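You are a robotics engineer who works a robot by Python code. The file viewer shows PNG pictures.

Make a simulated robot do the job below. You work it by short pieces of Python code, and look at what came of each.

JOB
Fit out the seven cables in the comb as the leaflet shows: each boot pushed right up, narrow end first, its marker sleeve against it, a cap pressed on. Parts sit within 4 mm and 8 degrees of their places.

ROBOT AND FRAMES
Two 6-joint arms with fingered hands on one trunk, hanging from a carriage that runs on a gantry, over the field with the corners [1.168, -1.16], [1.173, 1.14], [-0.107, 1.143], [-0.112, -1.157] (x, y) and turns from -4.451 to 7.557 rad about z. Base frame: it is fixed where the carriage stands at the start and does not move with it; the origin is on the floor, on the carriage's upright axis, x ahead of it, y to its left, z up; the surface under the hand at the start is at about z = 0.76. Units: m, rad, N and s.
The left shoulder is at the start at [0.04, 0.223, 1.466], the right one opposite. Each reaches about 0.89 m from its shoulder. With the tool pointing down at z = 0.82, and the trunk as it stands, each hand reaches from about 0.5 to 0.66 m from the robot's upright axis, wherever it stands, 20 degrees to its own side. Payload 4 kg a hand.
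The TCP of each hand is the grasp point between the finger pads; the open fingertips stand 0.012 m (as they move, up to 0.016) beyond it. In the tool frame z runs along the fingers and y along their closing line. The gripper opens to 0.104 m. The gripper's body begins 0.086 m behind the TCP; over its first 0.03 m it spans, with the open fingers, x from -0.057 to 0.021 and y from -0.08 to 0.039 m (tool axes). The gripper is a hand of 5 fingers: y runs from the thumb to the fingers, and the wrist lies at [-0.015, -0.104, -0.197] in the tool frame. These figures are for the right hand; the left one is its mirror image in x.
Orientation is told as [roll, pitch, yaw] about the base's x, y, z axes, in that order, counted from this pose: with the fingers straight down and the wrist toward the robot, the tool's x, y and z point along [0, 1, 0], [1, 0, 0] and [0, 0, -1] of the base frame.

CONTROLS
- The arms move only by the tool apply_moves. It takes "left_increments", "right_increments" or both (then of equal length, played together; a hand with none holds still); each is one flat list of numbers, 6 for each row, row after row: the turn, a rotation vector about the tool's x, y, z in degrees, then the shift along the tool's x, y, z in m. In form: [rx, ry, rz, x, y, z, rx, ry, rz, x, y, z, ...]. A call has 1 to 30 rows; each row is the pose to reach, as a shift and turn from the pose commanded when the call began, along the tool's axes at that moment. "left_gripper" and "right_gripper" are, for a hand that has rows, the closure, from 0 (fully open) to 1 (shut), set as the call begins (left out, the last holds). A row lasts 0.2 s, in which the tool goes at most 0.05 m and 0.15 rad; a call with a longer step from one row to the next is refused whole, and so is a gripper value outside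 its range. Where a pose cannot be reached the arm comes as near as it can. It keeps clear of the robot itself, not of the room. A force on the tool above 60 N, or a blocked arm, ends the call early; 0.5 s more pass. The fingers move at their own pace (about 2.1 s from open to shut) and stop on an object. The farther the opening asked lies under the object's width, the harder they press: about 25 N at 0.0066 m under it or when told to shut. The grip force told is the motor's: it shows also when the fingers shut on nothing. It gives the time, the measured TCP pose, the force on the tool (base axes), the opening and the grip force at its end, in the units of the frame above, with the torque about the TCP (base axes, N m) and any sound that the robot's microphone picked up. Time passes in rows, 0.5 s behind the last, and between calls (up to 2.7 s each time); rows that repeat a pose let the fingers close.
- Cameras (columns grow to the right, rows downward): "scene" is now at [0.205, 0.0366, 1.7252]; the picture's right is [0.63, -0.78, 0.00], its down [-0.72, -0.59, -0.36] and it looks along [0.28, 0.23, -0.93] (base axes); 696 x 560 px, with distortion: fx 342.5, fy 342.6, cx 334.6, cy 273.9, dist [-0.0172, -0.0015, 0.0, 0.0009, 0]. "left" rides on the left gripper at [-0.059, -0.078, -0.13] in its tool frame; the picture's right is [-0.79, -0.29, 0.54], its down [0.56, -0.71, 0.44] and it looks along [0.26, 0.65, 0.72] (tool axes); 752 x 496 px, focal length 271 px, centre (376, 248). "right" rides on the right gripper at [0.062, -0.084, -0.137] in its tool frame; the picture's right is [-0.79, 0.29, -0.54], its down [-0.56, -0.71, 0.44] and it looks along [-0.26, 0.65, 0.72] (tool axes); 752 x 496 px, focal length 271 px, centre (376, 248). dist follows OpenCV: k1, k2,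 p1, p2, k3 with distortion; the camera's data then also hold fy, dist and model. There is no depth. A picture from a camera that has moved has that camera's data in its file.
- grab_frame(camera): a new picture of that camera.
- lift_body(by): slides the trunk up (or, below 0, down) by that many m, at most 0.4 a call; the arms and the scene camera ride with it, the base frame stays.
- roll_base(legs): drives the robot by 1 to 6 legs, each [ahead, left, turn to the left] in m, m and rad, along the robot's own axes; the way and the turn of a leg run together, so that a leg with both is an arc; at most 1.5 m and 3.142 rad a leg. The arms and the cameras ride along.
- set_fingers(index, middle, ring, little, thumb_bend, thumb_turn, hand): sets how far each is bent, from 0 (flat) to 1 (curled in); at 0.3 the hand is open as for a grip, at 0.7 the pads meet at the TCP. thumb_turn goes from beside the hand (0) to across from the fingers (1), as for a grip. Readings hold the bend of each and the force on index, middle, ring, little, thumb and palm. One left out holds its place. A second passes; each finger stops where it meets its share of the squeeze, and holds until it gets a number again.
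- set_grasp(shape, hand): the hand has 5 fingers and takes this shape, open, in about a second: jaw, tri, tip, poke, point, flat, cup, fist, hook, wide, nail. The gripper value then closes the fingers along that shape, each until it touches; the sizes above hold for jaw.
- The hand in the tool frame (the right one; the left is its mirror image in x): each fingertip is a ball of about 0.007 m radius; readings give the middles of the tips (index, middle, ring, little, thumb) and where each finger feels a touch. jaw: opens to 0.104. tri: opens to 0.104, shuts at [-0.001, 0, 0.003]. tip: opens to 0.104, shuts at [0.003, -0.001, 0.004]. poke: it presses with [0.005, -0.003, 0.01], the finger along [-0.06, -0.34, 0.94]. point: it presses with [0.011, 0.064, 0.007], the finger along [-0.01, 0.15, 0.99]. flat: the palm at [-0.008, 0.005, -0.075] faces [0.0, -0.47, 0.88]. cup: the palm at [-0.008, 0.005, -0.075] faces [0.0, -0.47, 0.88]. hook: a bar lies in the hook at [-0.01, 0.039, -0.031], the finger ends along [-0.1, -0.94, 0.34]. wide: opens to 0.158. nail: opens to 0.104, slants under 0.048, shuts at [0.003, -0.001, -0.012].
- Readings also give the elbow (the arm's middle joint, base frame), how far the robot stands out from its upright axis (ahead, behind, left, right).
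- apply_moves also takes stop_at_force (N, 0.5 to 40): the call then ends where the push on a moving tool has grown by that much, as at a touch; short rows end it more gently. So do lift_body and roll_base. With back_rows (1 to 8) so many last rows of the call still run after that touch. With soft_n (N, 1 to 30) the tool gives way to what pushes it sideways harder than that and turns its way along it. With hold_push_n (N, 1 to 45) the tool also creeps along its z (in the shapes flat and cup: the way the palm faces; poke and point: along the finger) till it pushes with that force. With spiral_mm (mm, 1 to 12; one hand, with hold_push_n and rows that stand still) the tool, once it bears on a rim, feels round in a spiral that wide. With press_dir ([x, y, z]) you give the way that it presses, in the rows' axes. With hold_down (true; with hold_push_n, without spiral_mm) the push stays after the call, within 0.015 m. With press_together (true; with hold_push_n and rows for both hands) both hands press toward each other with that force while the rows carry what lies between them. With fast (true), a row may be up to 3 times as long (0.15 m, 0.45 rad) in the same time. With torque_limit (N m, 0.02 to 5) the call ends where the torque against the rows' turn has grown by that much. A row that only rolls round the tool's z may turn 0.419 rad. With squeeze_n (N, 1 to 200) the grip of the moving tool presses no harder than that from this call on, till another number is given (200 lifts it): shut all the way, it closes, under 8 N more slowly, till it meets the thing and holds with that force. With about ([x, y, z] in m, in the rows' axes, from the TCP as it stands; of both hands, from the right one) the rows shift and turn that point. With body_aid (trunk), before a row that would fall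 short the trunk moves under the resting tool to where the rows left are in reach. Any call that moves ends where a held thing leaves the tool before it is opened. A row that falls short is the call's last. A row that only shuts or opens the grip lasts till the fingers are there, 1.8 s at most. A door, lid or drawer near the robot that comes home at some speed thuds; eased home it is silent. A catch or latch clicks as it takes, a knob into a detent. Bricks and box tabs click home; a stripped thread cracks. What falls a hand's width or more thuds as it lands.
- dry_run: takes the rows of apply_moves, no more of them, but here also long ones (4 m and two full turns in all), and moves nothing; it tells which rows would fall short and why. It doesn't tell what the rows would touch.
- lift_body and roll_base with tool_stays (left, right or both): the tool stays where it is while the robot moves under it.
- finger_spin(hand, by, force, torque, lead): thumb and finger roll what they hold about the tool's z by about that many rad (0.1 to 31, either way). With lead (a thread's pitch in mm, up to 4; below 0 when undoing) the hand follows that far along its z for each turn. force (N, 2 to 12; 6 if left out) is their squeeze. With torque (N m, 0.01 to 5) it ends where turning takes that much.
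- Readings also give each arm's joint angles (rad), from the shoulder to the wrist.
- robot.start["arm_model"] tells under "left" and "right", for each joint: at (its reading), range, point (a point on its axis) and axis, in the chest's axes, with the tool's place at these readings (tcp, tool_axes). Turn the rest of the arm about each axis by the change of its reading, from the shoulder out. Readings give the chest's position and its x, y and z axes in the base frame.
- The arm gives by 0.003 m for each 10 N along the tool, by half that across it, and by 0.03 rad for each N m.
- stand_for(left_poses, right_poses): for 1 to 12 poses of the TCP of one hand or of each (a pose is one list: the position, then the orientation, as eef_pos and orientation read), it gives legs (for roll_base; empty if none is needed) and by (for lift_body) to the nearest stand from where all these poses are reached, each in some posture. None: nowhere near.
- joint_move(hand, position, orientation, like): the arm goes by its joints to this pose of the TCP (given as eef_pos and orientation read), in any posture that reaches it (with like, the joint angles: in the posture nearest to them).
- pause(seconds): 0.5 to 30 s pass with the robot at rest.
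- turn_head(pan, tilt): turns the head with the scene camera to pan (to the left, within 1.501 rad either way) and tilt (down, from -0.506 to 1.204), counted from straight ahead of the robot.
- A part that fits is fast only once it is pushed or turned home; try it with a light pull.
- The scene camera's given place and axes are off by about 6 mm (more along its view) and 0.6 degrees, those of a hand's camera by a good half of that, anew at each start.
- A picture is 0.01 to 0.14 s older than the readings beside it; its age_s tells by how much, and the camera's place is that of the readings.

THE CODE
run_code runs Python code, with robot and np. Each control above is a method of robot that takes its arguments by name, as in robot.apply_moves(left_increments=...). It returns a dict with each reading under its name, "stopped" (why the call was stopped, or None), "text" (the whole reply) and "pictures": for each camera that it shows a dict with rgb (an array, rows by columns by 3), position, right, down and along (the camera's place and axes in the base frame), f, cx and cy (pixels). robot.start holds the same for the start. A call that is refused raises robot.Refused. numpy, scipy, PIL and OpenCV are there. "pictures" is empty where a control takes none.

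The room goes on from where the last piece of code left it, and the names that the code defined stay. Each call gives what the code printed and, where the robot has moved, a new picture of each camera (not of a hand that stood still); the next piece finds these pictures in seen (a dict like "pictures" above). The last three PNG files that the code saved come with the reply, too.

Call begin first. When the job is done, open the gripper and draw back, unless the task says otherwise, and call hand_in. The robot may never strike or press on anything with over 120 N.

Request:
begin()

```text
The code runs in /workdir/runs/start0.
time_s: 0.0
left_eef_pos: [0.244, 0.3766, 1.0035]
left_orientation: [-0.001, 0.0, 0.001]
left_ft_force: [-0.7, -0.2, -0.8]
left_moment: [-0.01, -0.02, 0.03]
left_gripper_width: 0.1037
left_grip_force: 0.1
left_shape: jaw
left_bend: [0.3, 0.3, 0.3, 0.3, 0.3, 0.98]
left_finger forces: [0.0, 0.1, 0.0, 0.0, 0.0, 0.0]
left_fingertips: [[-0.0116, 0.0576, 0.0037], [0.0106, 0.0593, 0.0046], [0.0315, 0.0587, -0.0002], [0.055, 0.0552, -0.0179], [0.0, -0.0583, 0.0017]]
left_joint angles: [-1.073, 0.99, 0.0, 2.255, -0.215, -0.613, 1.161]
left_elbow: [-0.1123, 0.5112, 1.3491]
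right_eef_pos: [0.5915, -0.4247, 1.0529]
right_orientation: [0.0, 0.001, -0.001]
right_ft_force: [0.0, -0.4, -0.7]
right_moment: [-0.01, -0.02, 0.02]
right_gripper_width: 0.1033
right_grip_force: 0.0
right_shape: jaw
right_bend: [0.3, 0.3, 0.3, 0.3, 0.3, 0.98]
right_finger forces: [0.0, 0.0, 0.1, 0.0, 0.0, 0.0]
right_fingertips: [[0.0113, 0.0583, 0.0027], [-0.0101, 0.0581, 0.0046], [-0.0307, 0.0587, 0.0005], [-0.0552, 0.0549, -0.0175], [-0.0001, -0.0588, 0.0028]]
right_joint angles: [0.386, 0.398, 0.0, 1.494, 0.407, -1.241, -0.031]
right_elbow: [0.1867, -0.3563, 1.1809]
trunk travel left (down, up): [-0.639, 0.161]
robot x, y, heading: [0.0008, 0.0018, -0.001]
stands out: [0.668, 0.188, 0.592, 0.487]
chest position: [0.0008, 0.0006, 1.4662]
chest axes: [[1.0, 0.0, 0.0], [0.0, 1.0, 0.0], [0.0, 0.0, 1.0]]
head pan, tilt: [0.682, 1.201]
at 0 s; pictures: scene, right, left
```

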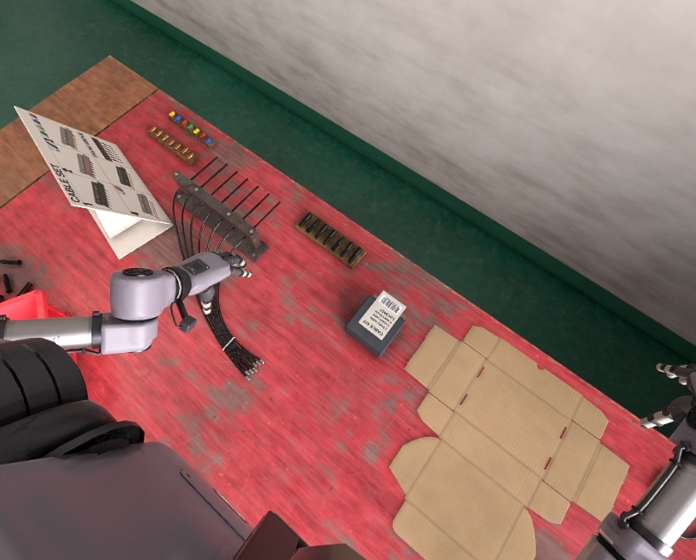

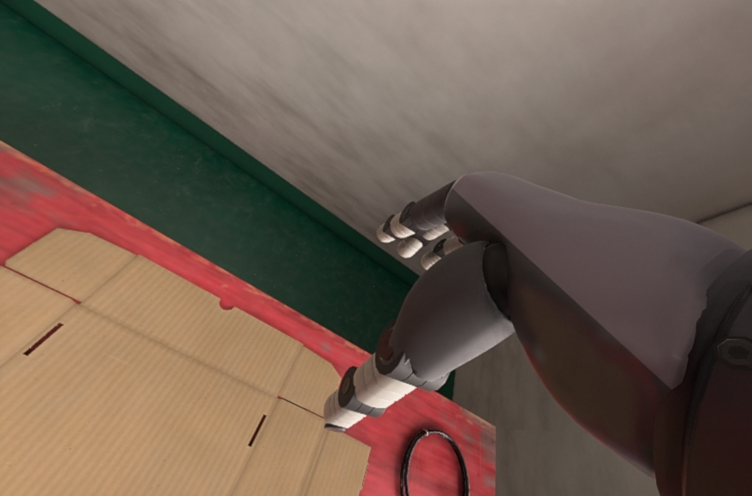

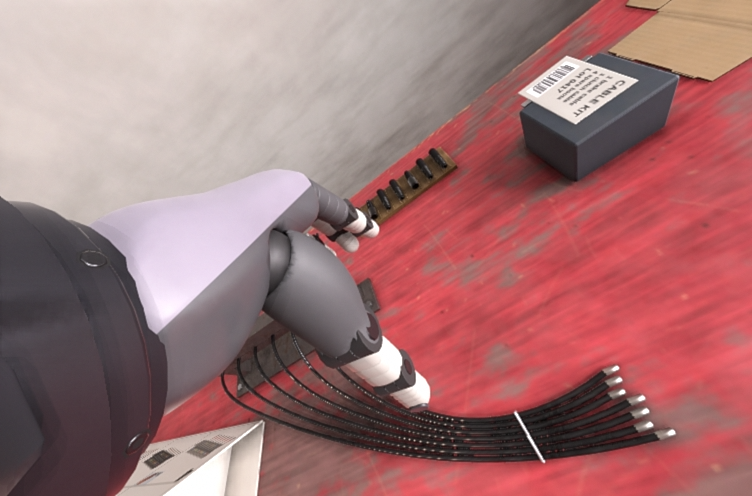

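```python
import numpy as np, cv2, json
from PIL import Image
s=robot.start
print(s.keys())
for k,v in s.items():
    if k not in('pictures','text'): print(k,v)
for c,p in s['pictures'].items():
    print(c,{k:(v if k!='rgb' else v.shape) for k,v in p.items()})
im=s['pictures']['scene']['rgb']
Image.fromarray(im[60:330,0:400]).resize((1600,1080),Image.LANCZOS).save('a.png')
```

```text
dict_keys(['stopped', 'text', 'time_s', 'left_eef_pos', 'left_orientation', 'left_ft_force', 'left_moment', 'left_gripper_width', 'left_grip_force', 'left_shape', 'left_bend', 'left_finger forces', 'left_fingertips', 'left_joint angles', 'left_elbow', 'right_eef_pos', 'right_orientation', 'right_ft_force', 'right_moment', 'right_gripper_width', 'right_grip_force', 'right_shape', 'right_bend', 'right_finger forces', 'right_fingertips', 'right_joint angles', 'right_elbow', 'trunk travel left (down, up)', 'robot x, y, heading', 'stands out', 'chest position', 'chest axes', 'head pan, tilt', 'pictures', 'arm_model'])
stopped None
time_s 0.0
left_eef_pos [0.244, 0.3766, 1.0035]
left_orientation [-0.001, 0.0, 0.001]
left_ft_force [-0.7, -0.2, -0.8]
left_moment [-0.01, -0.02, 0.03]
left_gripper_width 0.1037
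left_grip_force 0.1
left_shape jaw
left_bend [0.3, 0.3, 0.3, 0.3, 0.3, 0.98]
left_finger forces [0.0, 0.1, 0.0, 0.0, 0.0, 0.0]
left_fingertips [[-0.0116, 0.0576, 0.0037], [0.0106, 0.0593, 0.0046], [0.0315, 0.0587, -0.0002], [0.055, 0.0552, -0.0179], [0.0, -0.0583, 0.0017]]
left_joint angles [-1.073, 0.99, 0.0, 2.255, -0.215, -0.613, 1.161]
left_elbow [-0.1123, 0.5112, 1.3491]
right_eef_pos [0.5915, -0.4247, 1.0529]
right_orientation [0.0, 0.001, -0.001]
right_ft_force [0.0, -0.4, -0.7]
right_moment [-0.01, -0.02, 0.02]
right_gripper_width 0.1033
right_grip_force 0.0
right_shape jaw
right_bend [0.3, 0.3, 0.3, 0.3, 0.3, 0.98]
right_finger forces [0.0, 0.0, 0.1, 0.0, 0.0, 0.0]
right_fingertips [[0.0113, 0.0583, 0.0027], [-0.0101, 0.0581, 0.0046], [-0.0307, 0.0587, 0.0005], [-0.0552, 0.0549, -0.0175], [-0.0001, -0.0588, 0.0028]]
right_joint angles [0.386, 0.398, 0.0, 1.494, 0.407, -1.241, -0.031]
right_elbow [0.1867, -0.3563, 1.1809]
trunk travel left (down, up) [-0.639, 0.161]
robot x, y, heading [0.0008, 0.0018, -0.001]
stands out [0.668, 0.188, 0.592, 0.487]
chest position [0.0008, 0.0006, 1.4662]
chest axes [[1.0, 0.0, 0.0], [0.0, 1.0, 0.0], [0.0, 0.0, 1.0]]
head pan, tilt [0.682, 1.201]
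arm_model {'left': {'at': [-1.07268, 0.98943, 0.0, 2.25531, -0.21398, -0.61313, 1.16029], 'range': [[-1.15192, 2.96706], [-0.40143, 2.56563], [0.0, 0.0], [0.03491, 2.51327], [-2.86234, 2.86234], [-2.00713, 2.00713], [-3.00197, 3.00197]], 'point': [[0.04, 0.1524, 0.0], [0.04, 0.223, 0.0], [-0.0098, 0.3093, -0.0271], [-0.1115, 0.5106, -0.1169], [-0.047, 0.478, -0.1907], [0.1407, 0.392, -0.2643], [0.1738, 0.3919, -0.3083]], 'axis': [[0.0, -1.0, 0.0], [0.4778, 0.0, -0.8785], [0.0, 0.0, 0.0], [-0.7342, -0.5491, -0.3993], [-0.6752, 0.5284, 0.5147], [-0.7327, -0.3991, -0.5513], [-0.6016, 0.0009, 0.7988]], 'slides': [False, False, False, False, False, False, False], 'tcp': [0.2451, 0.3768, -0.4616], 'tool_axes': [[0.0005, 1.0, -0.0008], [1.0, -0.0005, -0.0003], [-0.0003, -0.0008, -1.0]]}, 'right': {'at': [0.38572, 0.39724, 0.0, 1.494, 0.40596, -1.24006, -0.03159], 'range': [[-1.15192, 2.96706], [-0.40143, 2.56563], [0.0, 0.0], [0.03491, 2.51327], [-2.86234, 2.86234], [-2.00713, 2.00713], [-3.00197, 3.00197]], 'point': [[0.04, -0.1523, 0.0], [0.04, -0.223, 0.0], [0.0758, -0.2629, -0.0882], [0.1874, -0.3561, -0.2826], [0.2897, -0.3707, -0.2787], [0.4877, -0.4395, -0.2148], [0.5208, -0.4395, -0.2588]], 'axis': [[0.0, -1.0, 0.0], [-0.9265, 0.0, -0.3763], [0.0, 0.0, 0.0], [-0.1455, -0.9221, 0.3584], [0.9504, -0.0297, 0.3095], [-0.0252, -0.9995, -0.0185], [0.6018, -0.0004, -0.7987]], 'slides': [False, False, False, False, False, False, False], 'tcp': [0.5922, -0.4246, -0.4121], 'tool_axes': [[0.0, 1.0, -0.0005], [1.0, 0.0, -0.0001], [-0.0001, -0.0005, -1.0]]}}
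scene {'position': array([0.205 , 0.0366, 1.7252]), 'right': array([ 0.6307, -0.776 ,  0.    ]), 'down': array([-0.7233, -0.5879, -0.3624]), 'along': array([ 0.2812,  0.2285, -0.932 ]), 'f': 342.5, 'cx': 334.6, 'cy': 273.9, 'fy': 342.6, 'dist': array([-0.0172, -0.0015,  0.    ,  0.0009,  0.    ]), 'model': 'radial', 'age_s': 0.017, 'rgb': (560, 696, 3)}
right {'position': array([ 0.5078, -0.3638,  1.1885]), 'right': array([ 0.2887, -0.7897,  0.5413]), 'down': array([-0.7069, -0.5571, -0.4358]), 'along': array([ 0.6457, -0.2568, -0.7191]), 'f': 270.7, 'cx': 376.0, 'cy': 248.0, 'age_s': 0.019, 'rgb': (496, 752, 3)}
left {'position': array([0.1669, 0.3171, 1.1333]), 'right': array([-0.289 , -0.7896, -0.5413]), 'down': array([-0.7054,  0.5579, -0.4372]), 'along': array([ 0.6472,  0.2556, -0.7182]), 'f': 270.7, 'cx': 376.0, 'cy': 248.0, 'age_s': 0.047, 'rgb': (496, 752, 3)}
at 0 s; pictures: a.png
```

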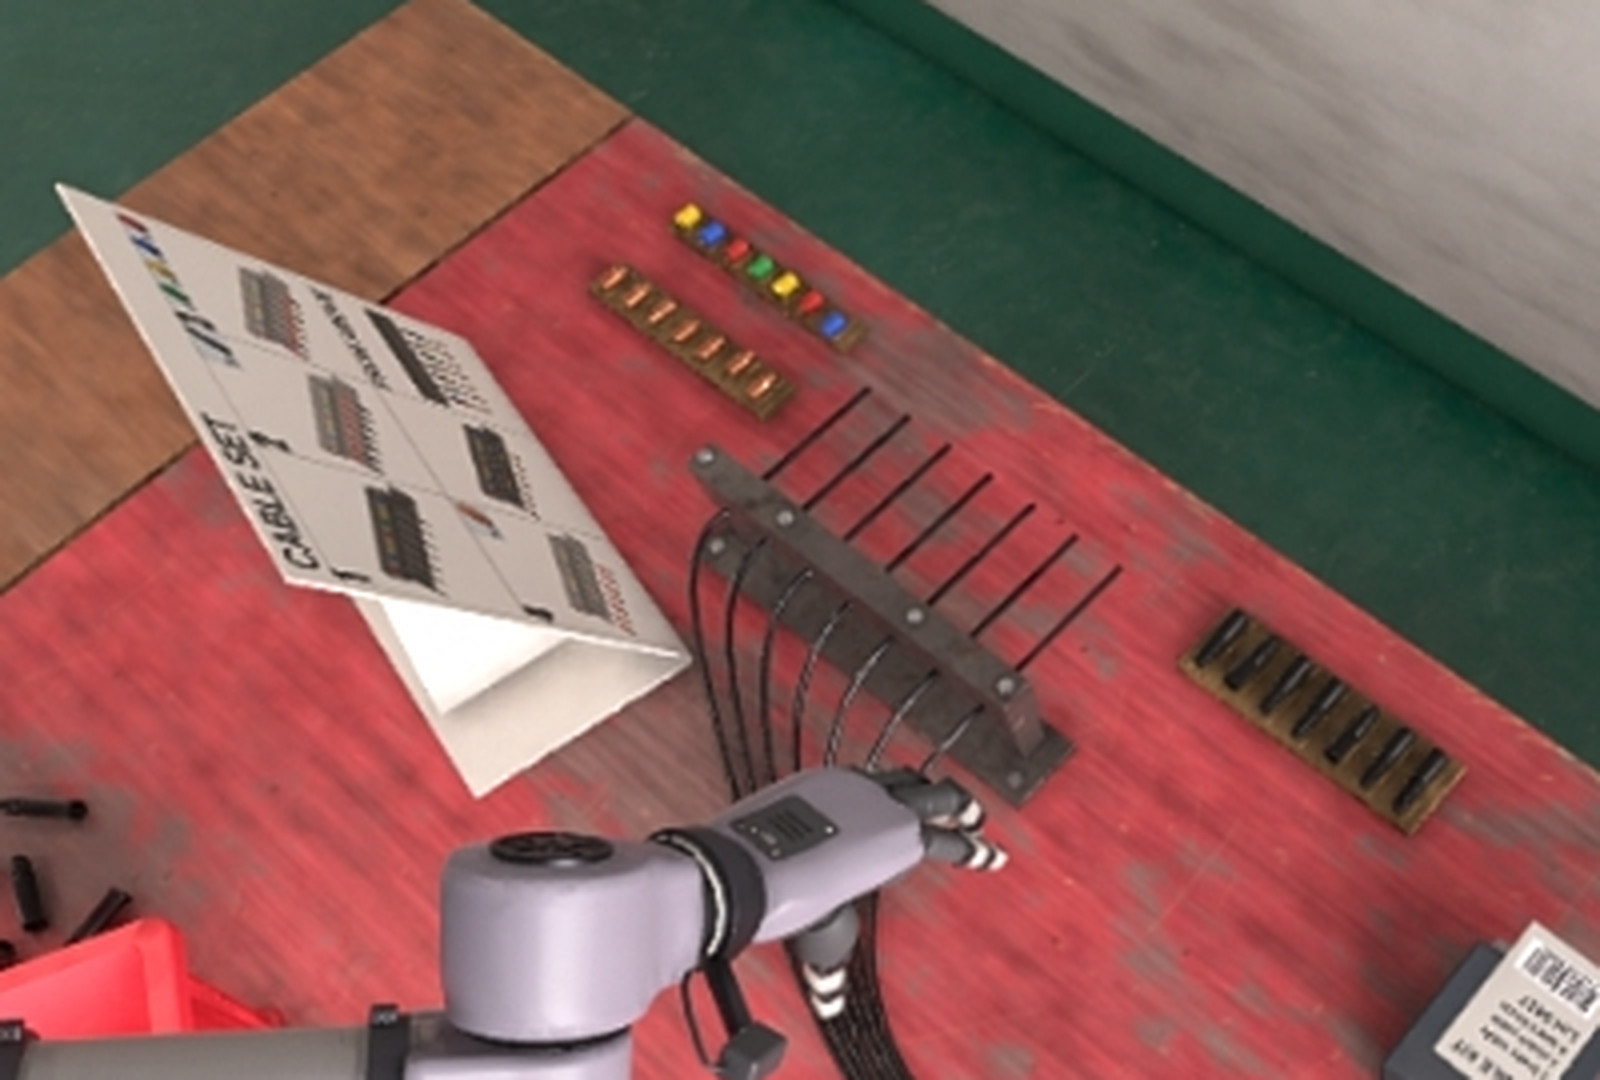

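```python
from scipy.spatial.transform import Rotation as Rot
np.set_printoptions(precision=4,suppress=True,linewidth=160)
def ray(p,u,v):
    fy=p.get('fy',p['f'])
    x=(u-p['cx'])/p['f'];y=(v-p['cy'])/fy
    if 'dist' in p and p['dist'] is not None:
        K=np.array([[p['f'],0,p['cx']],[0,fy,p['cy']],[0,0,1.]])
        x,y=cv2.undistortPoints(np.array([[[u,v]]],float),K,np.array(p['dist'],float))[0,0]
    d=np.array(p['right'])*x+np.array(p['down'])*y+np.array(p['along'])
    return np.array(p['position']),d/np.linalg.norm(d)
def onz(p,u,v,z):
    o,d=ray(p,u,v);return o+d*(z-o[2])/d[2]
def proj(p,X):
    X=np.atleast_2d(X)-np.array(p['position'])
    c=np.stack([X@p['right'],X@p['down'],X@p['along']],1)
    fy=p.get('fy',p['f'])
    K=np.array([[p['f'],0,p['cx']],[0,fy,p['cy']],[0,0,1.]])
    dist=np.array(p['dist'],float) if 'dist' in p else np.zeros(5)
    return cv2.projectPoints(c,np.zeros(3),np.zeros(3),K,dist)[0][:,0]
def tri(obs):
    A=np.zeros((3,3));b=np.zeros(3)
    for p,u,v in obs:
        o,d=ray(p,u,v);M=np.eye(3)-np.outer(d,d);A+=M;b+=M@o
    X=np.linalg.solve(A,b)
    return X,[np.round(proj(p,X)[0]-[u,v],1) for p,u,v in obs]
def crop(p,box,sc,name):
    im=p['rgb'] if isinstance(p,dict) else p
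    x0,y0,x1,y1=box
    Image.fromarray(im[y0:y1,x0:x1]).resize((int((x1-x0)*sc),int((y1-y0)*sc)),Image.BICUBIC).save(name)
P0=s['pictures']['scene']
for n,(u,v),z in [('caps0',(612,275),.77),('caps6',(765,383),.77),('sl0',(686,216),.77),('sl6',(833,323),.77),('tip0',(868,391),.82),('tip6',(1120,568),.82),('boot0',(1220,635),.77),('boot6',(1422,780),.77),('leafl',(690,660),.76),('leafr',(470,340),.76),('leafback',(478,795),.76),('edge',(632,118),.76),('edge2',(1600,775),.76),('base',(1018,803),.76),('base2',(1075,745),.76)]:
    print(n,onz(P0,u/4,60+v/4,z))
print(onz(P0,375,325,.8),onz(P0,640,420,.76))
```

```text
caps0 [0.5157 1.1376 0.77  ]
caps6 [0.5206 0.9363 0.77  ]
sl0 [0.6046 1.1389 0.77  ]
sl6 [0.6035 0.9388 0.77  ]
tip0 [0.5519 0.8165 0.82  ]
tip6 [0.5567 0.5401 0.82  ]
boot0 [0.5802 0.4634 0.77  ]
boot6 [0.5816 0.2603 0.77  ]
leafl [0.298  0.7849 0.76  ]
leafr [0.3895 1.1913 0.76  ]
leafback [0.1142 0.8233 0.76  ]
edge [0.6591 1.2893 0.76  ]
edge2 [0.6758 0.1584 0.76  ]
base [0.3745 0.4917 0.76  ]
base2 [0.4383 0.4914 0.76  ]
[0.4374 0.0828 0.8   ] [ 0.6826 -0.6103  0.76  ]
at 0 s; pictures: none, as the robot has not moved
```

```python
print(onz(P0,460,218,0),onz(P0,696,365,0),onz(P0,230,62,0))
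ims=[]
views={}
for pan,tilt in [(1.4,1.0),(0,0.7),(-1.3,0.9),(1.4,0.2)]:
    r=robot.turn_head(pan=pan,tilt=tilt)
    g=robot.grab_frame(camera='scene')
    p=g['pictures']['scene'];views[(pan,tilt)]=p;ims.append(p['rgb'])
print(r['text'])
print(g['text'])
Image.fromarray(np.vstack([np.hstack(ims[:2]),np.hstack(ims[2:])])).save('a.png')
```

```text
[1.4519 0.1157 0.    ] [ 1.4842 -1.2479  0.    ] [1.5202 2.0779 0.    ]
time_s: 8.1
left_eef_pos: [0.244, 0.3765, 1.0035]
left_orientation: [-0.001, 0.0, 0.001]
left_ft_force: [1.0, -0.7, -0.1]
left_moment: [0.02, 0.01, 0.03]
left_gripper_width: 0.1037
left_grip_force: 0.1
left_shape: jaw
left_bend: [0.3, 0.3, 0.3, 0.3, 0.3, 0.98]
left_finger forces: [0.1, 0.0, 0.0, 0.0, 0.0, 0.1]
left_fingertips: [[-0.0116, 0.0576, 0.0037], [0.0106, 0.0593, 0.0046], [0.0315, 0.0587, -0.0002], [0.055, 0.0552, -0.0179], [0.0, -0.0583, 0.0017]]
left_joint angles: [-1.073, 0.99, 0.0, 2.255, -0.215, -0.613, 1.161]
left_elbow: [-0.1123, 0.5112, 1.3491]
right_eef_pos: [0.5915, -0.4247, 1.0529]
right_orientation: [0.0, 0.001, -0.001]
right_ft_force: [0.3, 0.5, -0.9]
right_moment: [0.0, 0.03, 0.02]
right_gripper_width: 0.1033
right_grip_force: 0.1
right_shape: jaw
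right_bend: [0.3, 0.3, 0.3, 0.3, 0.3, 0.98]
right_finger forces: [0.0, 0.0, 0.0, 0.0, 0.0, 0.1]
right_fingertips: [[0.0113, 0.0583, 0.0027], [-0.0101, 0.0581, 0.0046], [-0.0307, 0.0587, 0.0005], [-0.0552, 0.0549, -0.0175], [-0.0001, -0.0588, 0.0028]]
right_joint angles: [0.386, 0.398, 0.0, 1.494, 0.407, -1.239, -0.031]
right_elbow: [0.1867, -0.3563, 1.1809]
trunk travel left (down, up): [-0.639, 0.161]
robot x, y, heading: [0.0008, 0.0018, -0.001]
stands out: [0.668, 0.188, 0.592, 0.487]
chest position: [0.0008, 0.0006, 1.4662]
chest axes: [[1.0, 0.0, 0.0], [0.0, 1.0, 0.0], [0.0, 0.0, 1.0]]
head pan, tilt: [1.4, 0.201]
taken
at 8 s; pictures: scene, a.png
```

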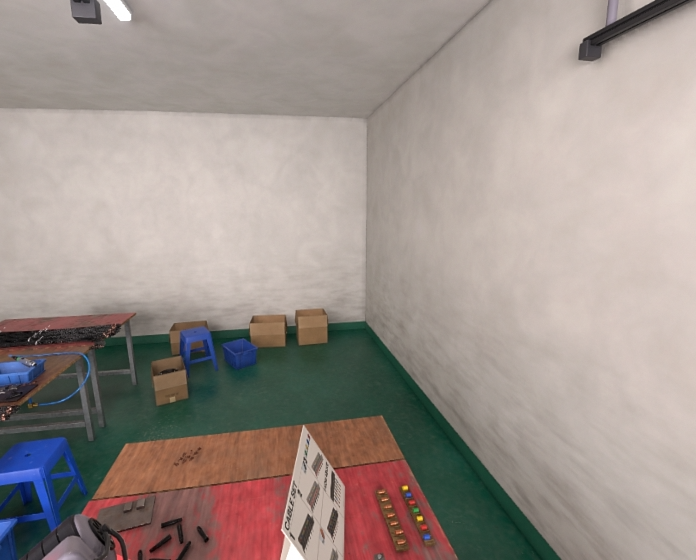

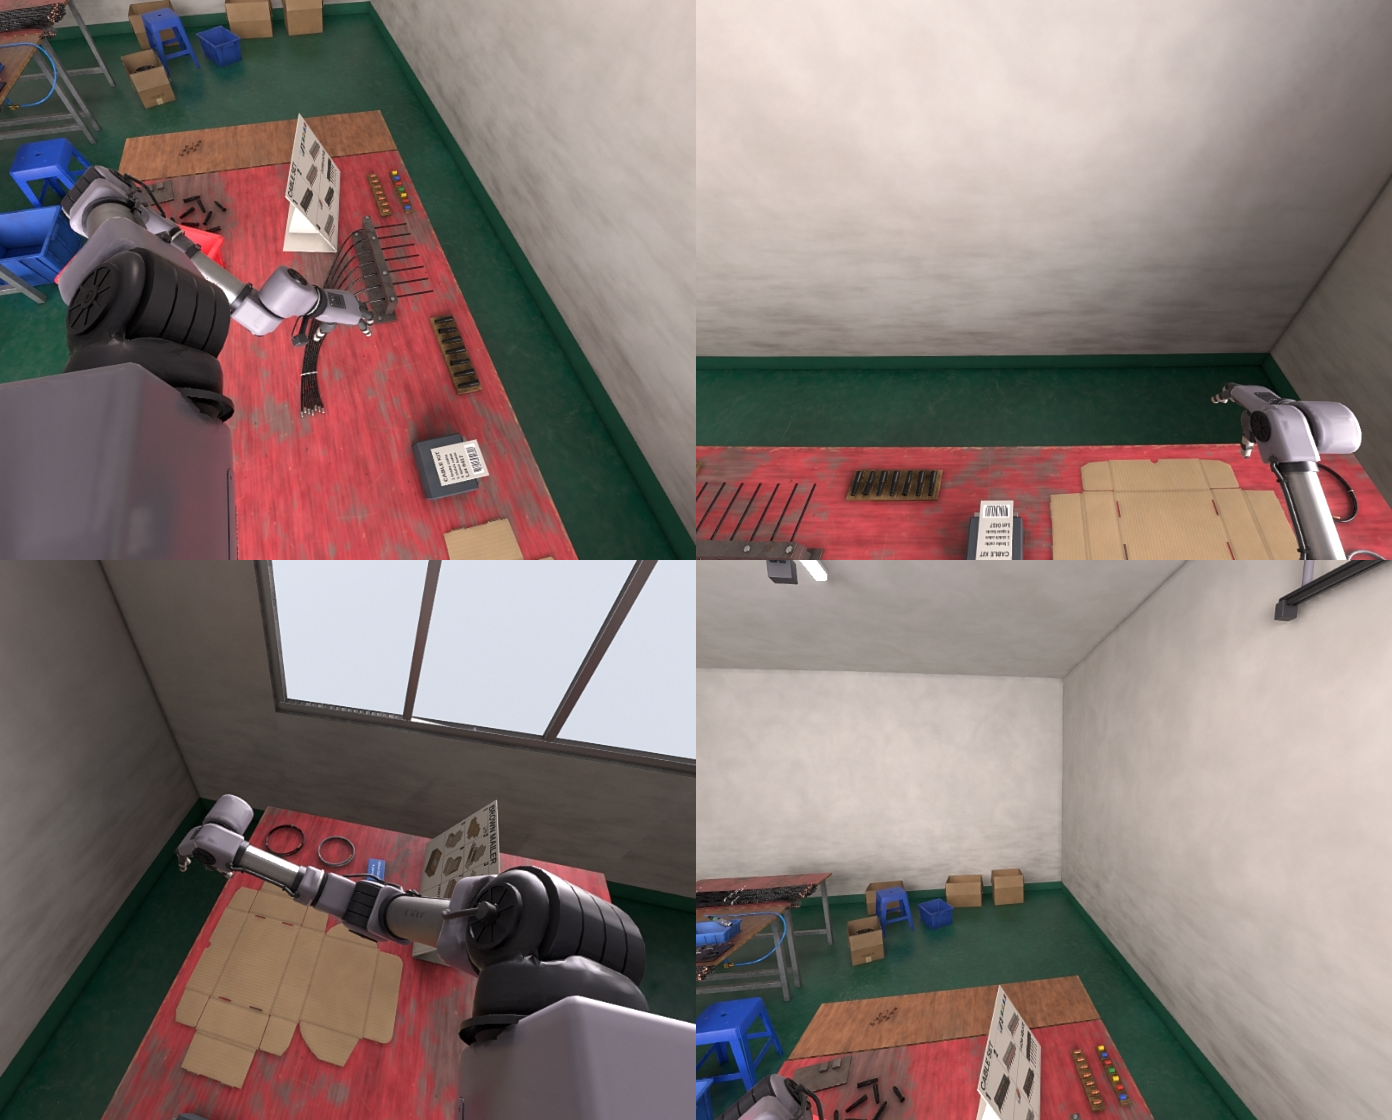

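```python
print(tri([(P0,57/4,60+184/4),(views[(1.4,0.2)],304,426),(views[(1.4,1.0)],300,115)]))
def brief(r,h=('left','right')):
    out=[f"t={r['time_s']} stopped={r['stopped']} base={r['robot x, y, heading']} chestz={r['chest position'][2]}"]
    for k in ([h] if isinstance(h,str) else h):
        out.append(f" {k}: pos={r[k+'_eef_pos']} ori={r[k+'_orientation']} F={r[k+'_ft_force']} M={r[k+'_moment']} w={r[k+'_gripper_width']} g={r[k+'_grip_force']} ff={r[k+'_finger forces']}")
    print('\n'.join(out))
r=robot.lift_body(by=0.15);brief(r)
r=robot.roll_base(legs=[[0,0,np.pi/2],[0.8,-0.7,0],[0,0,np.pi/2],[-0.35,0,0]]);brief(r)
r=robot.turn_head(pan=0,tilt=0.9)
print(r['text'])
```

```text
(array([0.2416, 1.1057, 1.0911]), [array([ 1.8, -0.3]), array([-1.8,  1.1]), array([ 0.7, -1.6])])
t=10.4 stopped=None base=[0.0008, 0.0018, -0.001] chestz=1.6151
 left: pos=[0.2444, 0.3763, 1.1533] ori=[-0.003, 0.0, -0.001] F=[-0.2, -0.2, 0.3] M=[0.0, 0.03, 0.0] w=0.1037 g=0.1 ff=[0.0, 0.1, 0.0, 0.0, 0.0, 0.0]
 right: pos=[0.5919, -0.4242, 1.2027] ori=[0.0, 0.001, -0.001] F=[-0.2, 0.6, 1.0] M=[0.01, -0.03, 0.0] w=0.1033 g=0.1 ff=[0.0, 0.0, 0.0, 0.1, 0.0, 0.0]
t=25.2 stopped=None base=[1.0572, 0.766, 3.106] chestz=1.6141
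 left: pos=[0.8009, 0.3971, 1.1537] ori=[0.0, -0.001, 3.105] F=[0.2, -0.1, 0.2] M=[0.03, 0.03, 0.02] w=0.1039 g=0.0 ff=[0.1, 0.0, 0.1, 0.0, 0.0, 0.0]
 right: pos=[0.4824, 1.2108, 1.2028] ori=[0.0, 0.002, 3.106] F=[0.0, -0.1, -0.4] M=[0.02, 0.06, 0.02] w=0.1038 g=0.0 ff=[0.1, 0.0, 0.0, 0.1, 0.0, 0.0]
time_s: 27.1
left_eef_pos: [0.7991, 0.3983, 1.1541]
left_orientation: [0.0, -0.001, 3.105]
left_ft_force: [0.1, -0.1, -0.4]
left_moment: [0.01, 0.01, 0.01]
left_gripper_width: 0.1039
left_grip_force: 0.1
left_shape: jaw
left_bend: [0.3, 0.3, 0.3, 0.3, 0.3, 0.98]
left_finger forces: [0.0, 0.0, 0.1, 0.0, 0.0, 0.0]
left_fingertips: [[-0.0116, 0.0576, 0.0037], [0.0106, 0.0593, 0.0046], [0.0315, 0.0587, -0.0002], [0.055, 0.0552, -0.0179], [0.0, -0.0583, 0.0017]]
left_joint angles: [-1.073, 0.991, 0.0, 2.255, -0.216, -0.613, 1.164]
left_elbow: [1.1521, 0.2499, 1.4981]
right_eef_pos: [0.4811, 1.2108, 1.2034]
right_orientation: [0.0, 0.002, 3.106]
right_ft_force: [0.1, 0.0, -0.2]
right_moment: [0.01, 0.02, 0.02]
right_gripper_width: 0.1038
right_grip_force: 0.1
right_shape: jaw
right_bend: [0.3, 0.3, 0.3, 0.3, 0.3, 0.98]
right_finger forces: [0.1, 0.0, 0.1, 0.1, 0.1, 0.0]
right_fingertips: [[0.0113, 0.0583, 0.0027], [-0.0101, 0.0581, 0.0046], [-0.0307, 0.0587, 0.0005], [-0.0552, 0.0549, -0.0175], [-0.0001, -0.0588, 0.0028]]
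right_joint angles: [0.386, 0.396, 0.0, 1.494, 0.405, -1.239, -0.031]
right_elbow: [0.8828, 1.1258, 1.3336]
trunk travel left (down, up): [-0.789, 0.011]
robot x, y, heading: [1.0548, 0.7649, 3.102]
stands out: [0.668, 0.188, 0.593, 0.487]
chest position: [1.0575, 0.7647, 1.6144]
chest axes: [[-0.9993, 0.0368, 0.0], [-0.0368, -0.9993, 0.0], [0.0, 0.0, 1.0]]
head pan, tilt: [0.002, 0.901]
at 27 s; pictures: scene, right, left
```

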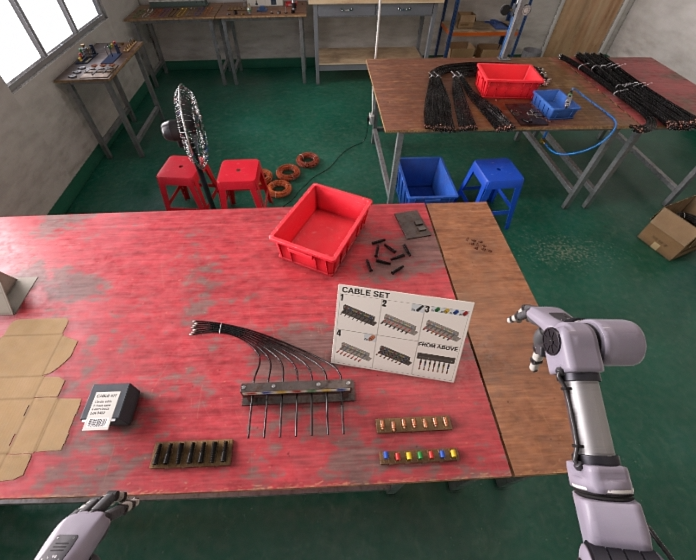

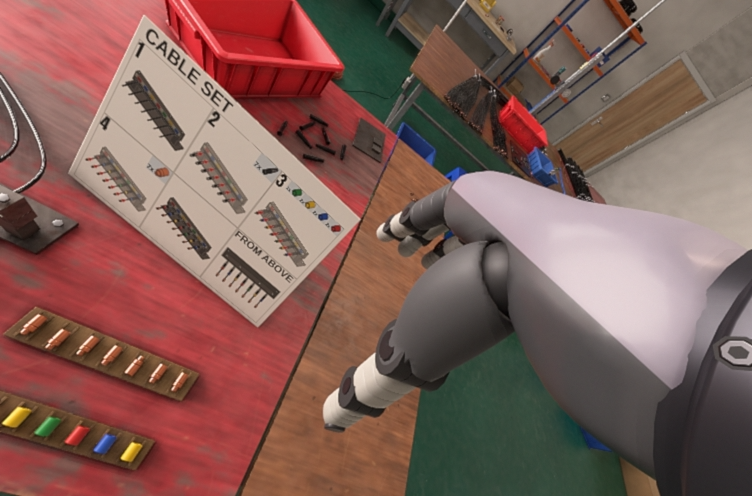

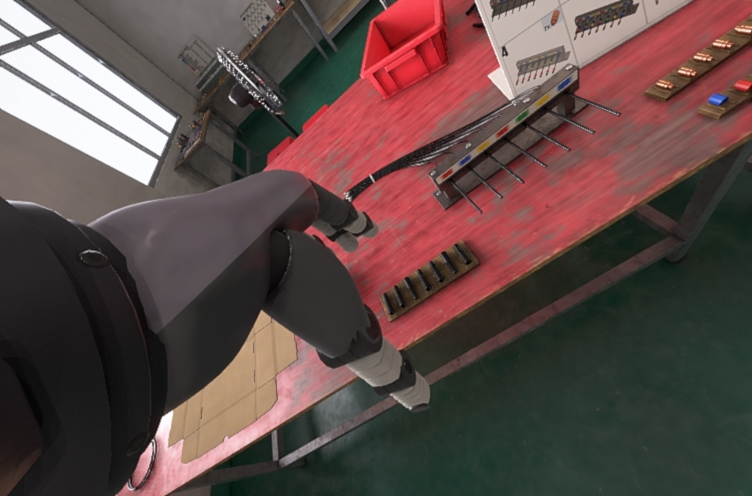

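```python
S1=seen['scene'];R1=seen['right'];L1=seen['left']
print(tri([(S1,474,302),(R1,360,220),(P0,57/4,60+184/4)]))
print(tri([(S1,338,284),(R1,142,15),(P0,287/4,60+581/4)]))
print(tri([(S1,454,383),(R1,258,327),(P0,470/4,60+340/4)]))
print(tri([(S1,331,364),(R1,68,174),(P0,690/4,60+660/4)]))
R0=np.array([[0,1,0],[1,0,0],[0,0,-1.]]).T
def ori2R(o): return Rot.from_euler('xyz',o).as_matrix()@R0
def R2ori(R): return Rot.from_matrix(R@R0.T).as_euler('xyz')
last=r
def state():
    global last
    last=robot.pause(seconds=0.5);return last
def pose(h,r=None):
    r=r or last
    return np.array(r[h+'_eef_pos']),ori2R(r[h+'_orientation'])
def rows_to(p0,Ra,p1,Rb,step=0.04,astep=0.12,n=None):
    dp=Ra.T@(np.array(p1)-p0);rv=Rot.from_matrix(Ra.T@Rb).as_rotvec()
    n=n or max(1,int(np.ceil(max(np.linalg.norm(dp)/step,np.linalg.norm(rv)/astep))))
    return [list(np.degrees(rv)*i/n)+list(dp*i/n) for i in range(1,n+1)]
def flat(rows): return [float(x) for rw in rows for x in rw]
def goto(h,p,o=None,step=0.04,astep=0.12,dry=False,hold=0,**kw):
    global last
    p0,Ra=pose(h)
    Rb=Ra if o is None else (o if np.ndim(o)==2 else ori2R(o))
    rows=rows_to(p0,Ra,p,Rb,step,astep)
    if len(rows)>30: raise Exception('too many rows %d'%len(rows))
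    rows=rows+[rows[-1]]*hold
    if dry: return robot.dry_run(**{h+'_increments':flat(rows)})
    last=robot.apply_moves(**{h+'_increments':flat(rows)},**kw)
    return last
crop(R1,(50,0,380,340),4,'a.png')
crop(L1,(370,40,750,330),4,'b.png')
```

```text
(array([0.2443, 1.2276, 1.017 ]), [array([ 0.8, -0.8]), array([ 0. , -0.7]), array([1.9, 0.6])])
(array([0.1593, 0.8097, 1.0222]), [array([ 0.4, -1.9]), array([1.1, 0.7]), array([ 3.5, -0.2])])
(array([0.3951, 1.1967, 0.7519]), [array([-0.3, -1.6]), array([1. , 0.8]), array([ 1.6, -0.1])])
(array([0.3073, 0.7807, 0.7574]), [array([ 0.4, -3.1]), array([1.7, 1.7]), array([ 3.4, -0.9])])
at 27 s; pictures: a.png, b.png
```

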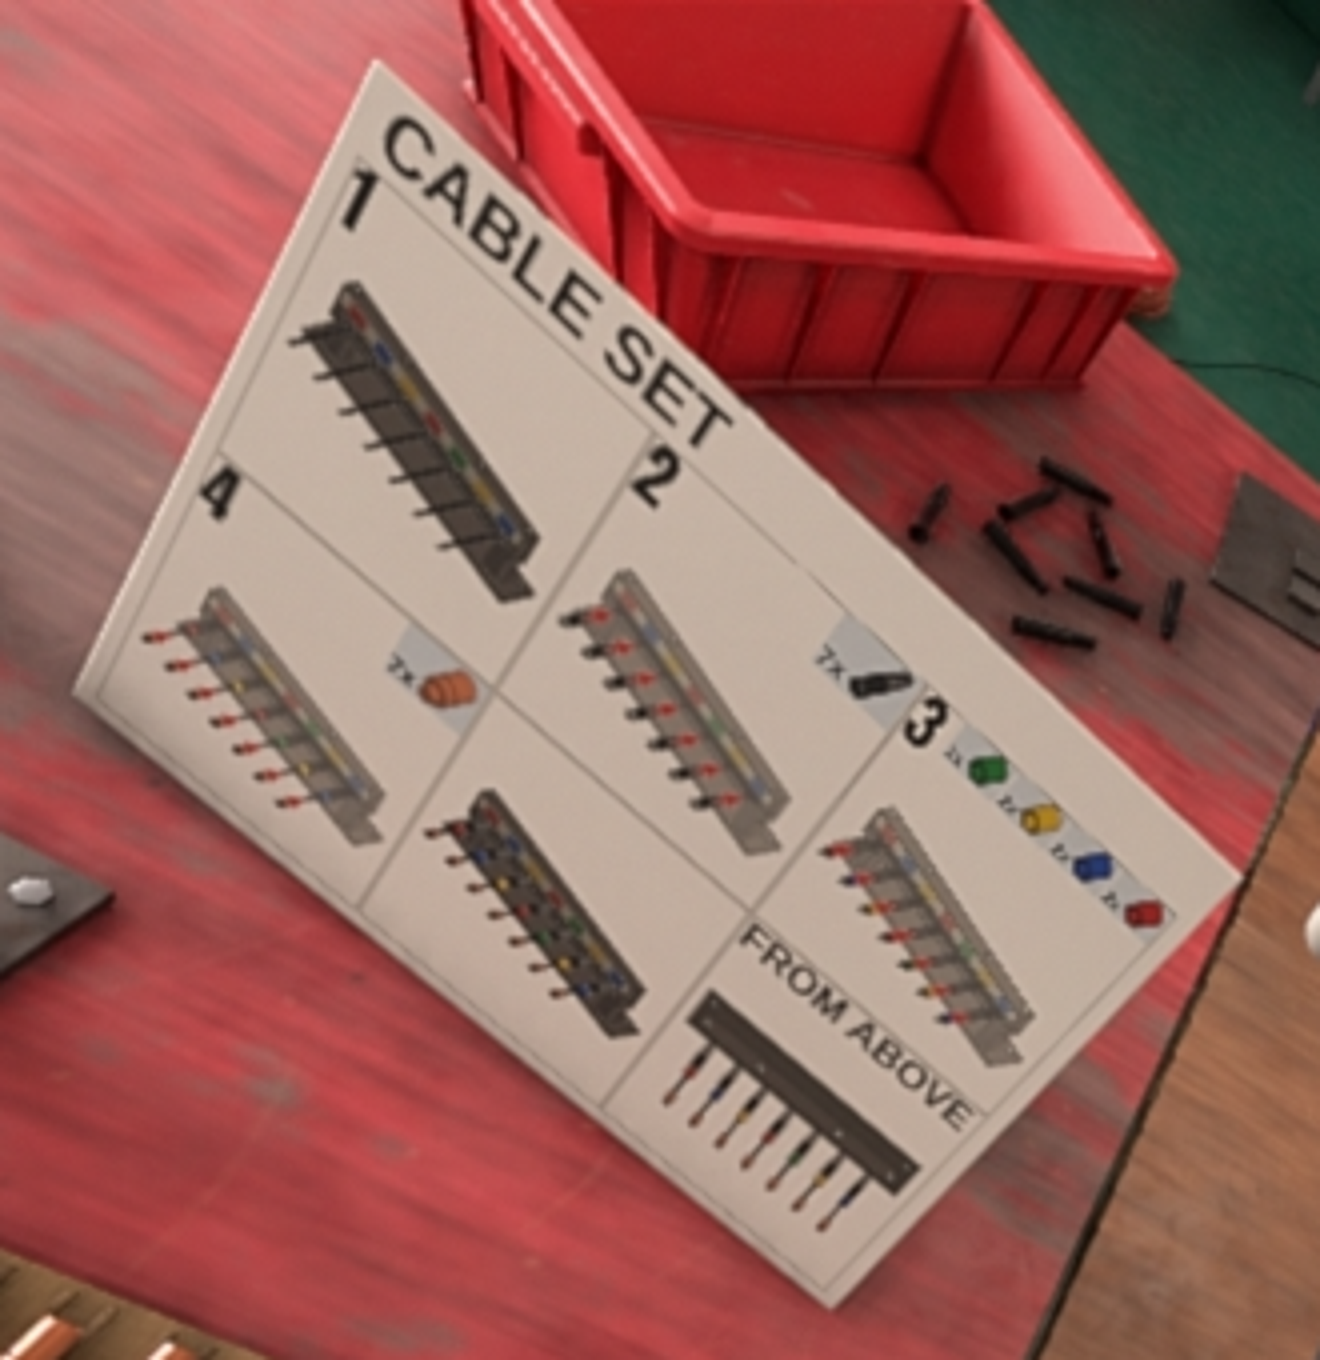

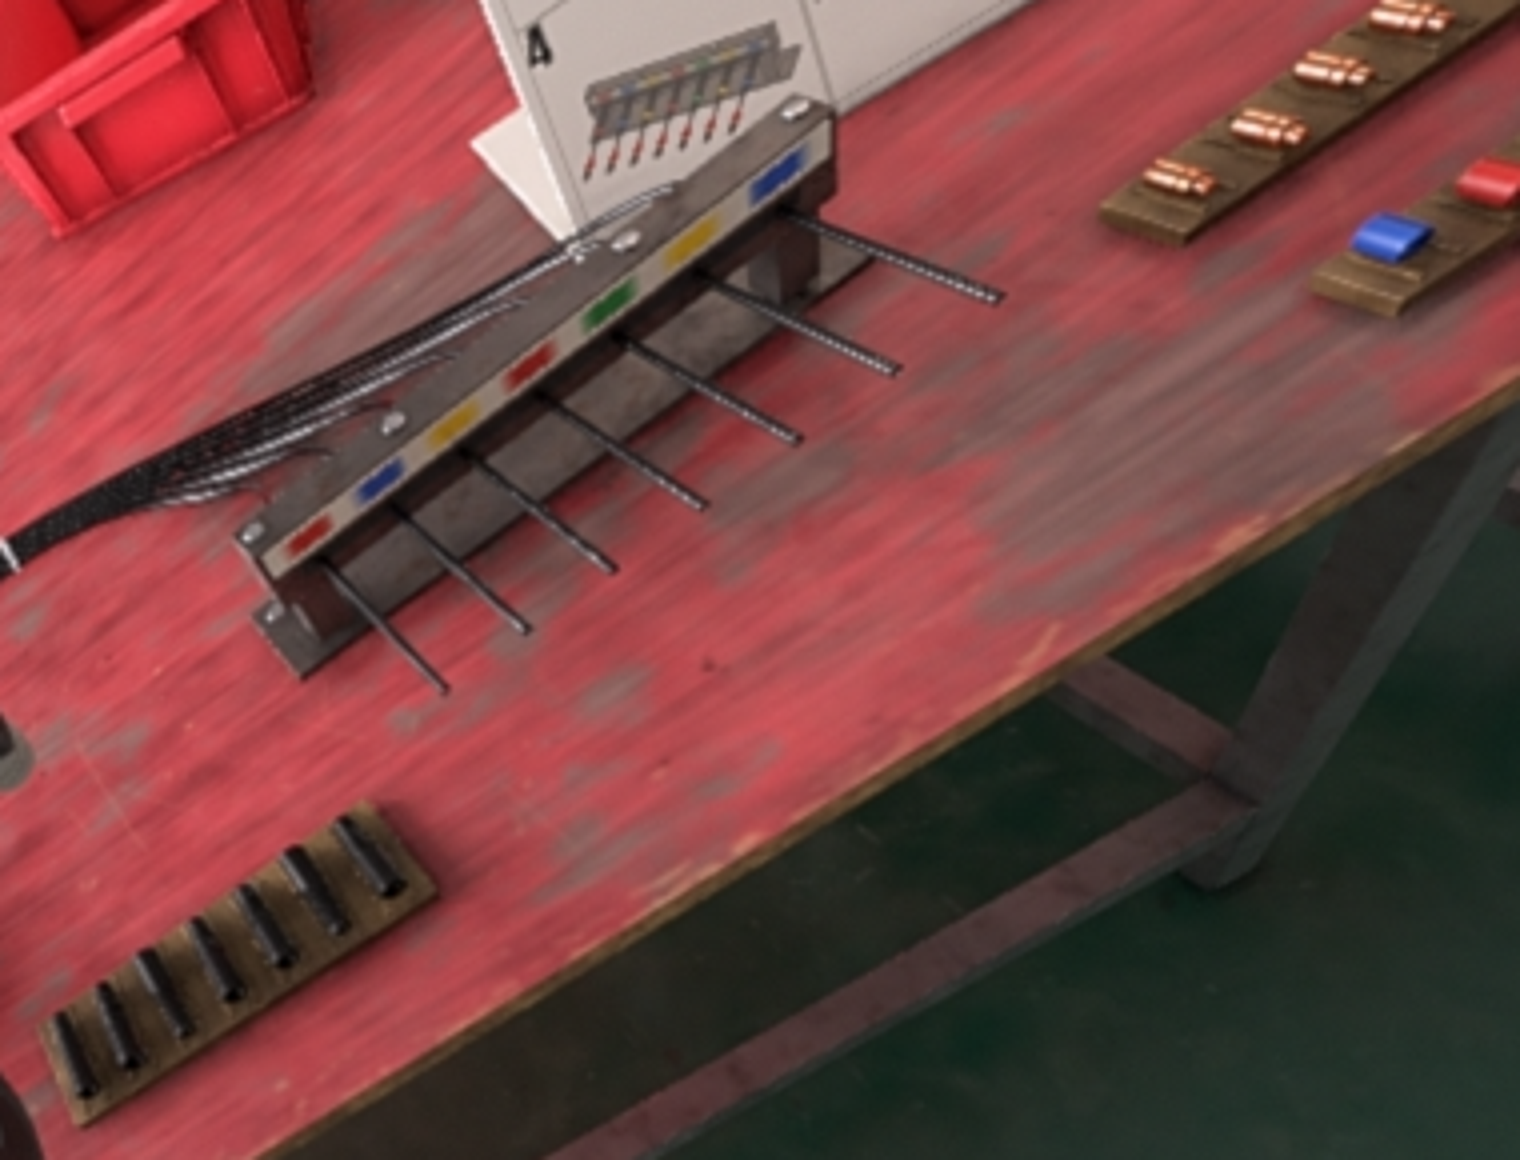

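```python
last=robot.lift_body(by=-0.24);brief(last)
r=goto('right',[0.43,1.15,0.93]);brief(r,'right')
p=r['pictures']['right']
C=np.array([[0.1593,0.8097,1.0222],[0.2443,1.2276,1.017],[0.3951,1.1967,0.7519],[0.3073,0.7807,0.7574]])
uv=proj(p,C);print(uv)
H=cv2.getPerspectiveTransform(uv.astype(np.float32),np.array([[50,50],[1550,50],[1550,1130],[50,1130]],np.float32))
Image.fromarray(cv2.warpPerspective(p['rgb'],H,(1600,1180),flags=cv2.INTER_CUBIC)).save('a.png')
```

```text
t=30.7 stopped=None base=[1.0548, 0.7649, 3.102] chestz=1.3743
 left: pos=[0.7985, 0.3982, 0.9137] ori=[-0.001, -0.001, 3.105] F=[-0.1, 0.5, 0.7] M=[0.0, -0.01, -0.05] w=0.1039 g=0.1 ff=[0.1, 0.0, 0.0, 0.0, 0.0, 0.0]
 right: pos=[0.4807, 1.2101, 0.9643] ori=[0.0, 0.002, 3.106] F=[-0.2, -0.4, -0.1] M=[0.0, -0.03, -0.02] w=0.1038 g=0.0 ff=[0.0, 0.0, 0.0, 0.1, 0.0, 0.0]
t=31.9 stopped=None base=[1.0548, 0.7649, 3.102] chestz=1.3742
 right: pos=[0.4305, 1.1502, 0.9298] ori=[0.0, 0.002, 3.106] F=[0.2, 0.1, -0.2] M=[0.01, 0.0, 0.02] w=0.1038 g=0.1 ff=[0.1, 0.0, 0.0, 0.0, 0.0, 0.0]
Traceback (most recent call last):
  File "code6", line 4, in <module>
    p=r['pictures']['right']
      ~~~~~~~~~~~~~^^^^^^^^^
KeyError: 'right'
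at 32 s; pictures: scene, right, left
```

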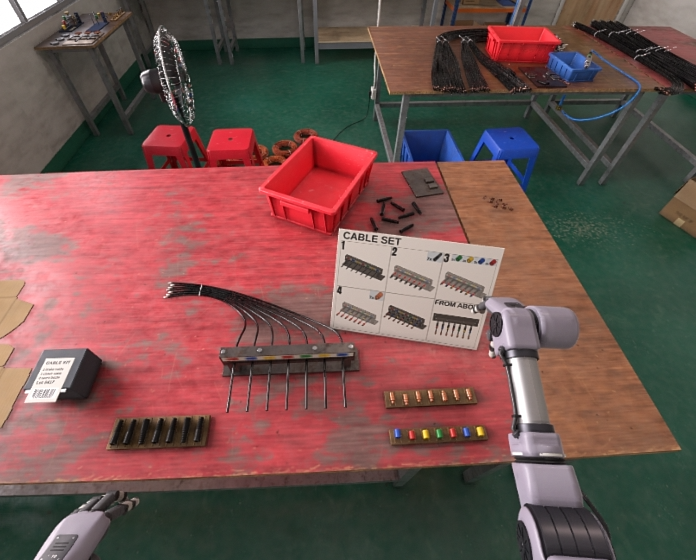

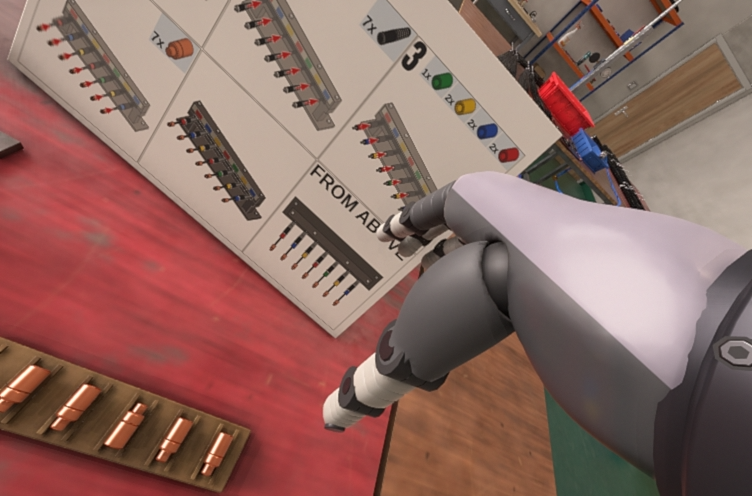

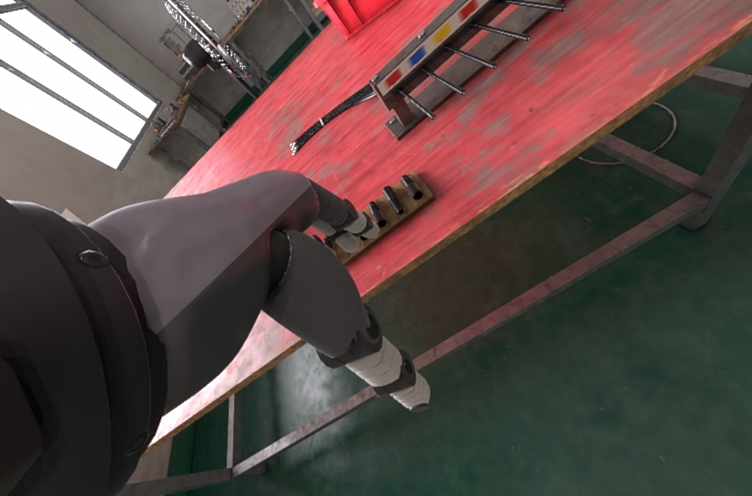

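```python
def grab(c): return robot.grab_frame(camera=c)['pictures'][c]
def grabavg(c,n=3):
    ps=[grab(c) for _ in range(n)]
    p=dict(ps[-1]);p['rgb']=np.mean([q['rgb'].astype(float) for q in ps],0).round().astype(np.uint8);return p
p=R2=seen['right']
C=np.array([[0.1593,0.8097,1.0222],[0.2443,1.2276,1.017],[0.3951,1.1967,0.7519],[0.3073,0.7807,0.7574]])
uv=proj(p,C);print(uv)
H=cv2.getPerspectiveTransform(uv.astype(np.float32),np.array([[50,50],[1550,50],[1550,1130],[50,1130]],np.float32))
Image.fromarray(cv2.warpPerspective(p['rgb'],H,(1600,1180),flags=cv2.INTER_CUBIC)).save('a.png')
crop(p,(0,330,270,496),5,'b.png')
```

```text
[[ 146.0332 -334.6902]
 [ 548.4281  138.933 ]
 [ 334.3794  337.1074]
 [  13.7817   67.3158]]
at 32 s; pictures: a.png, b.png
```

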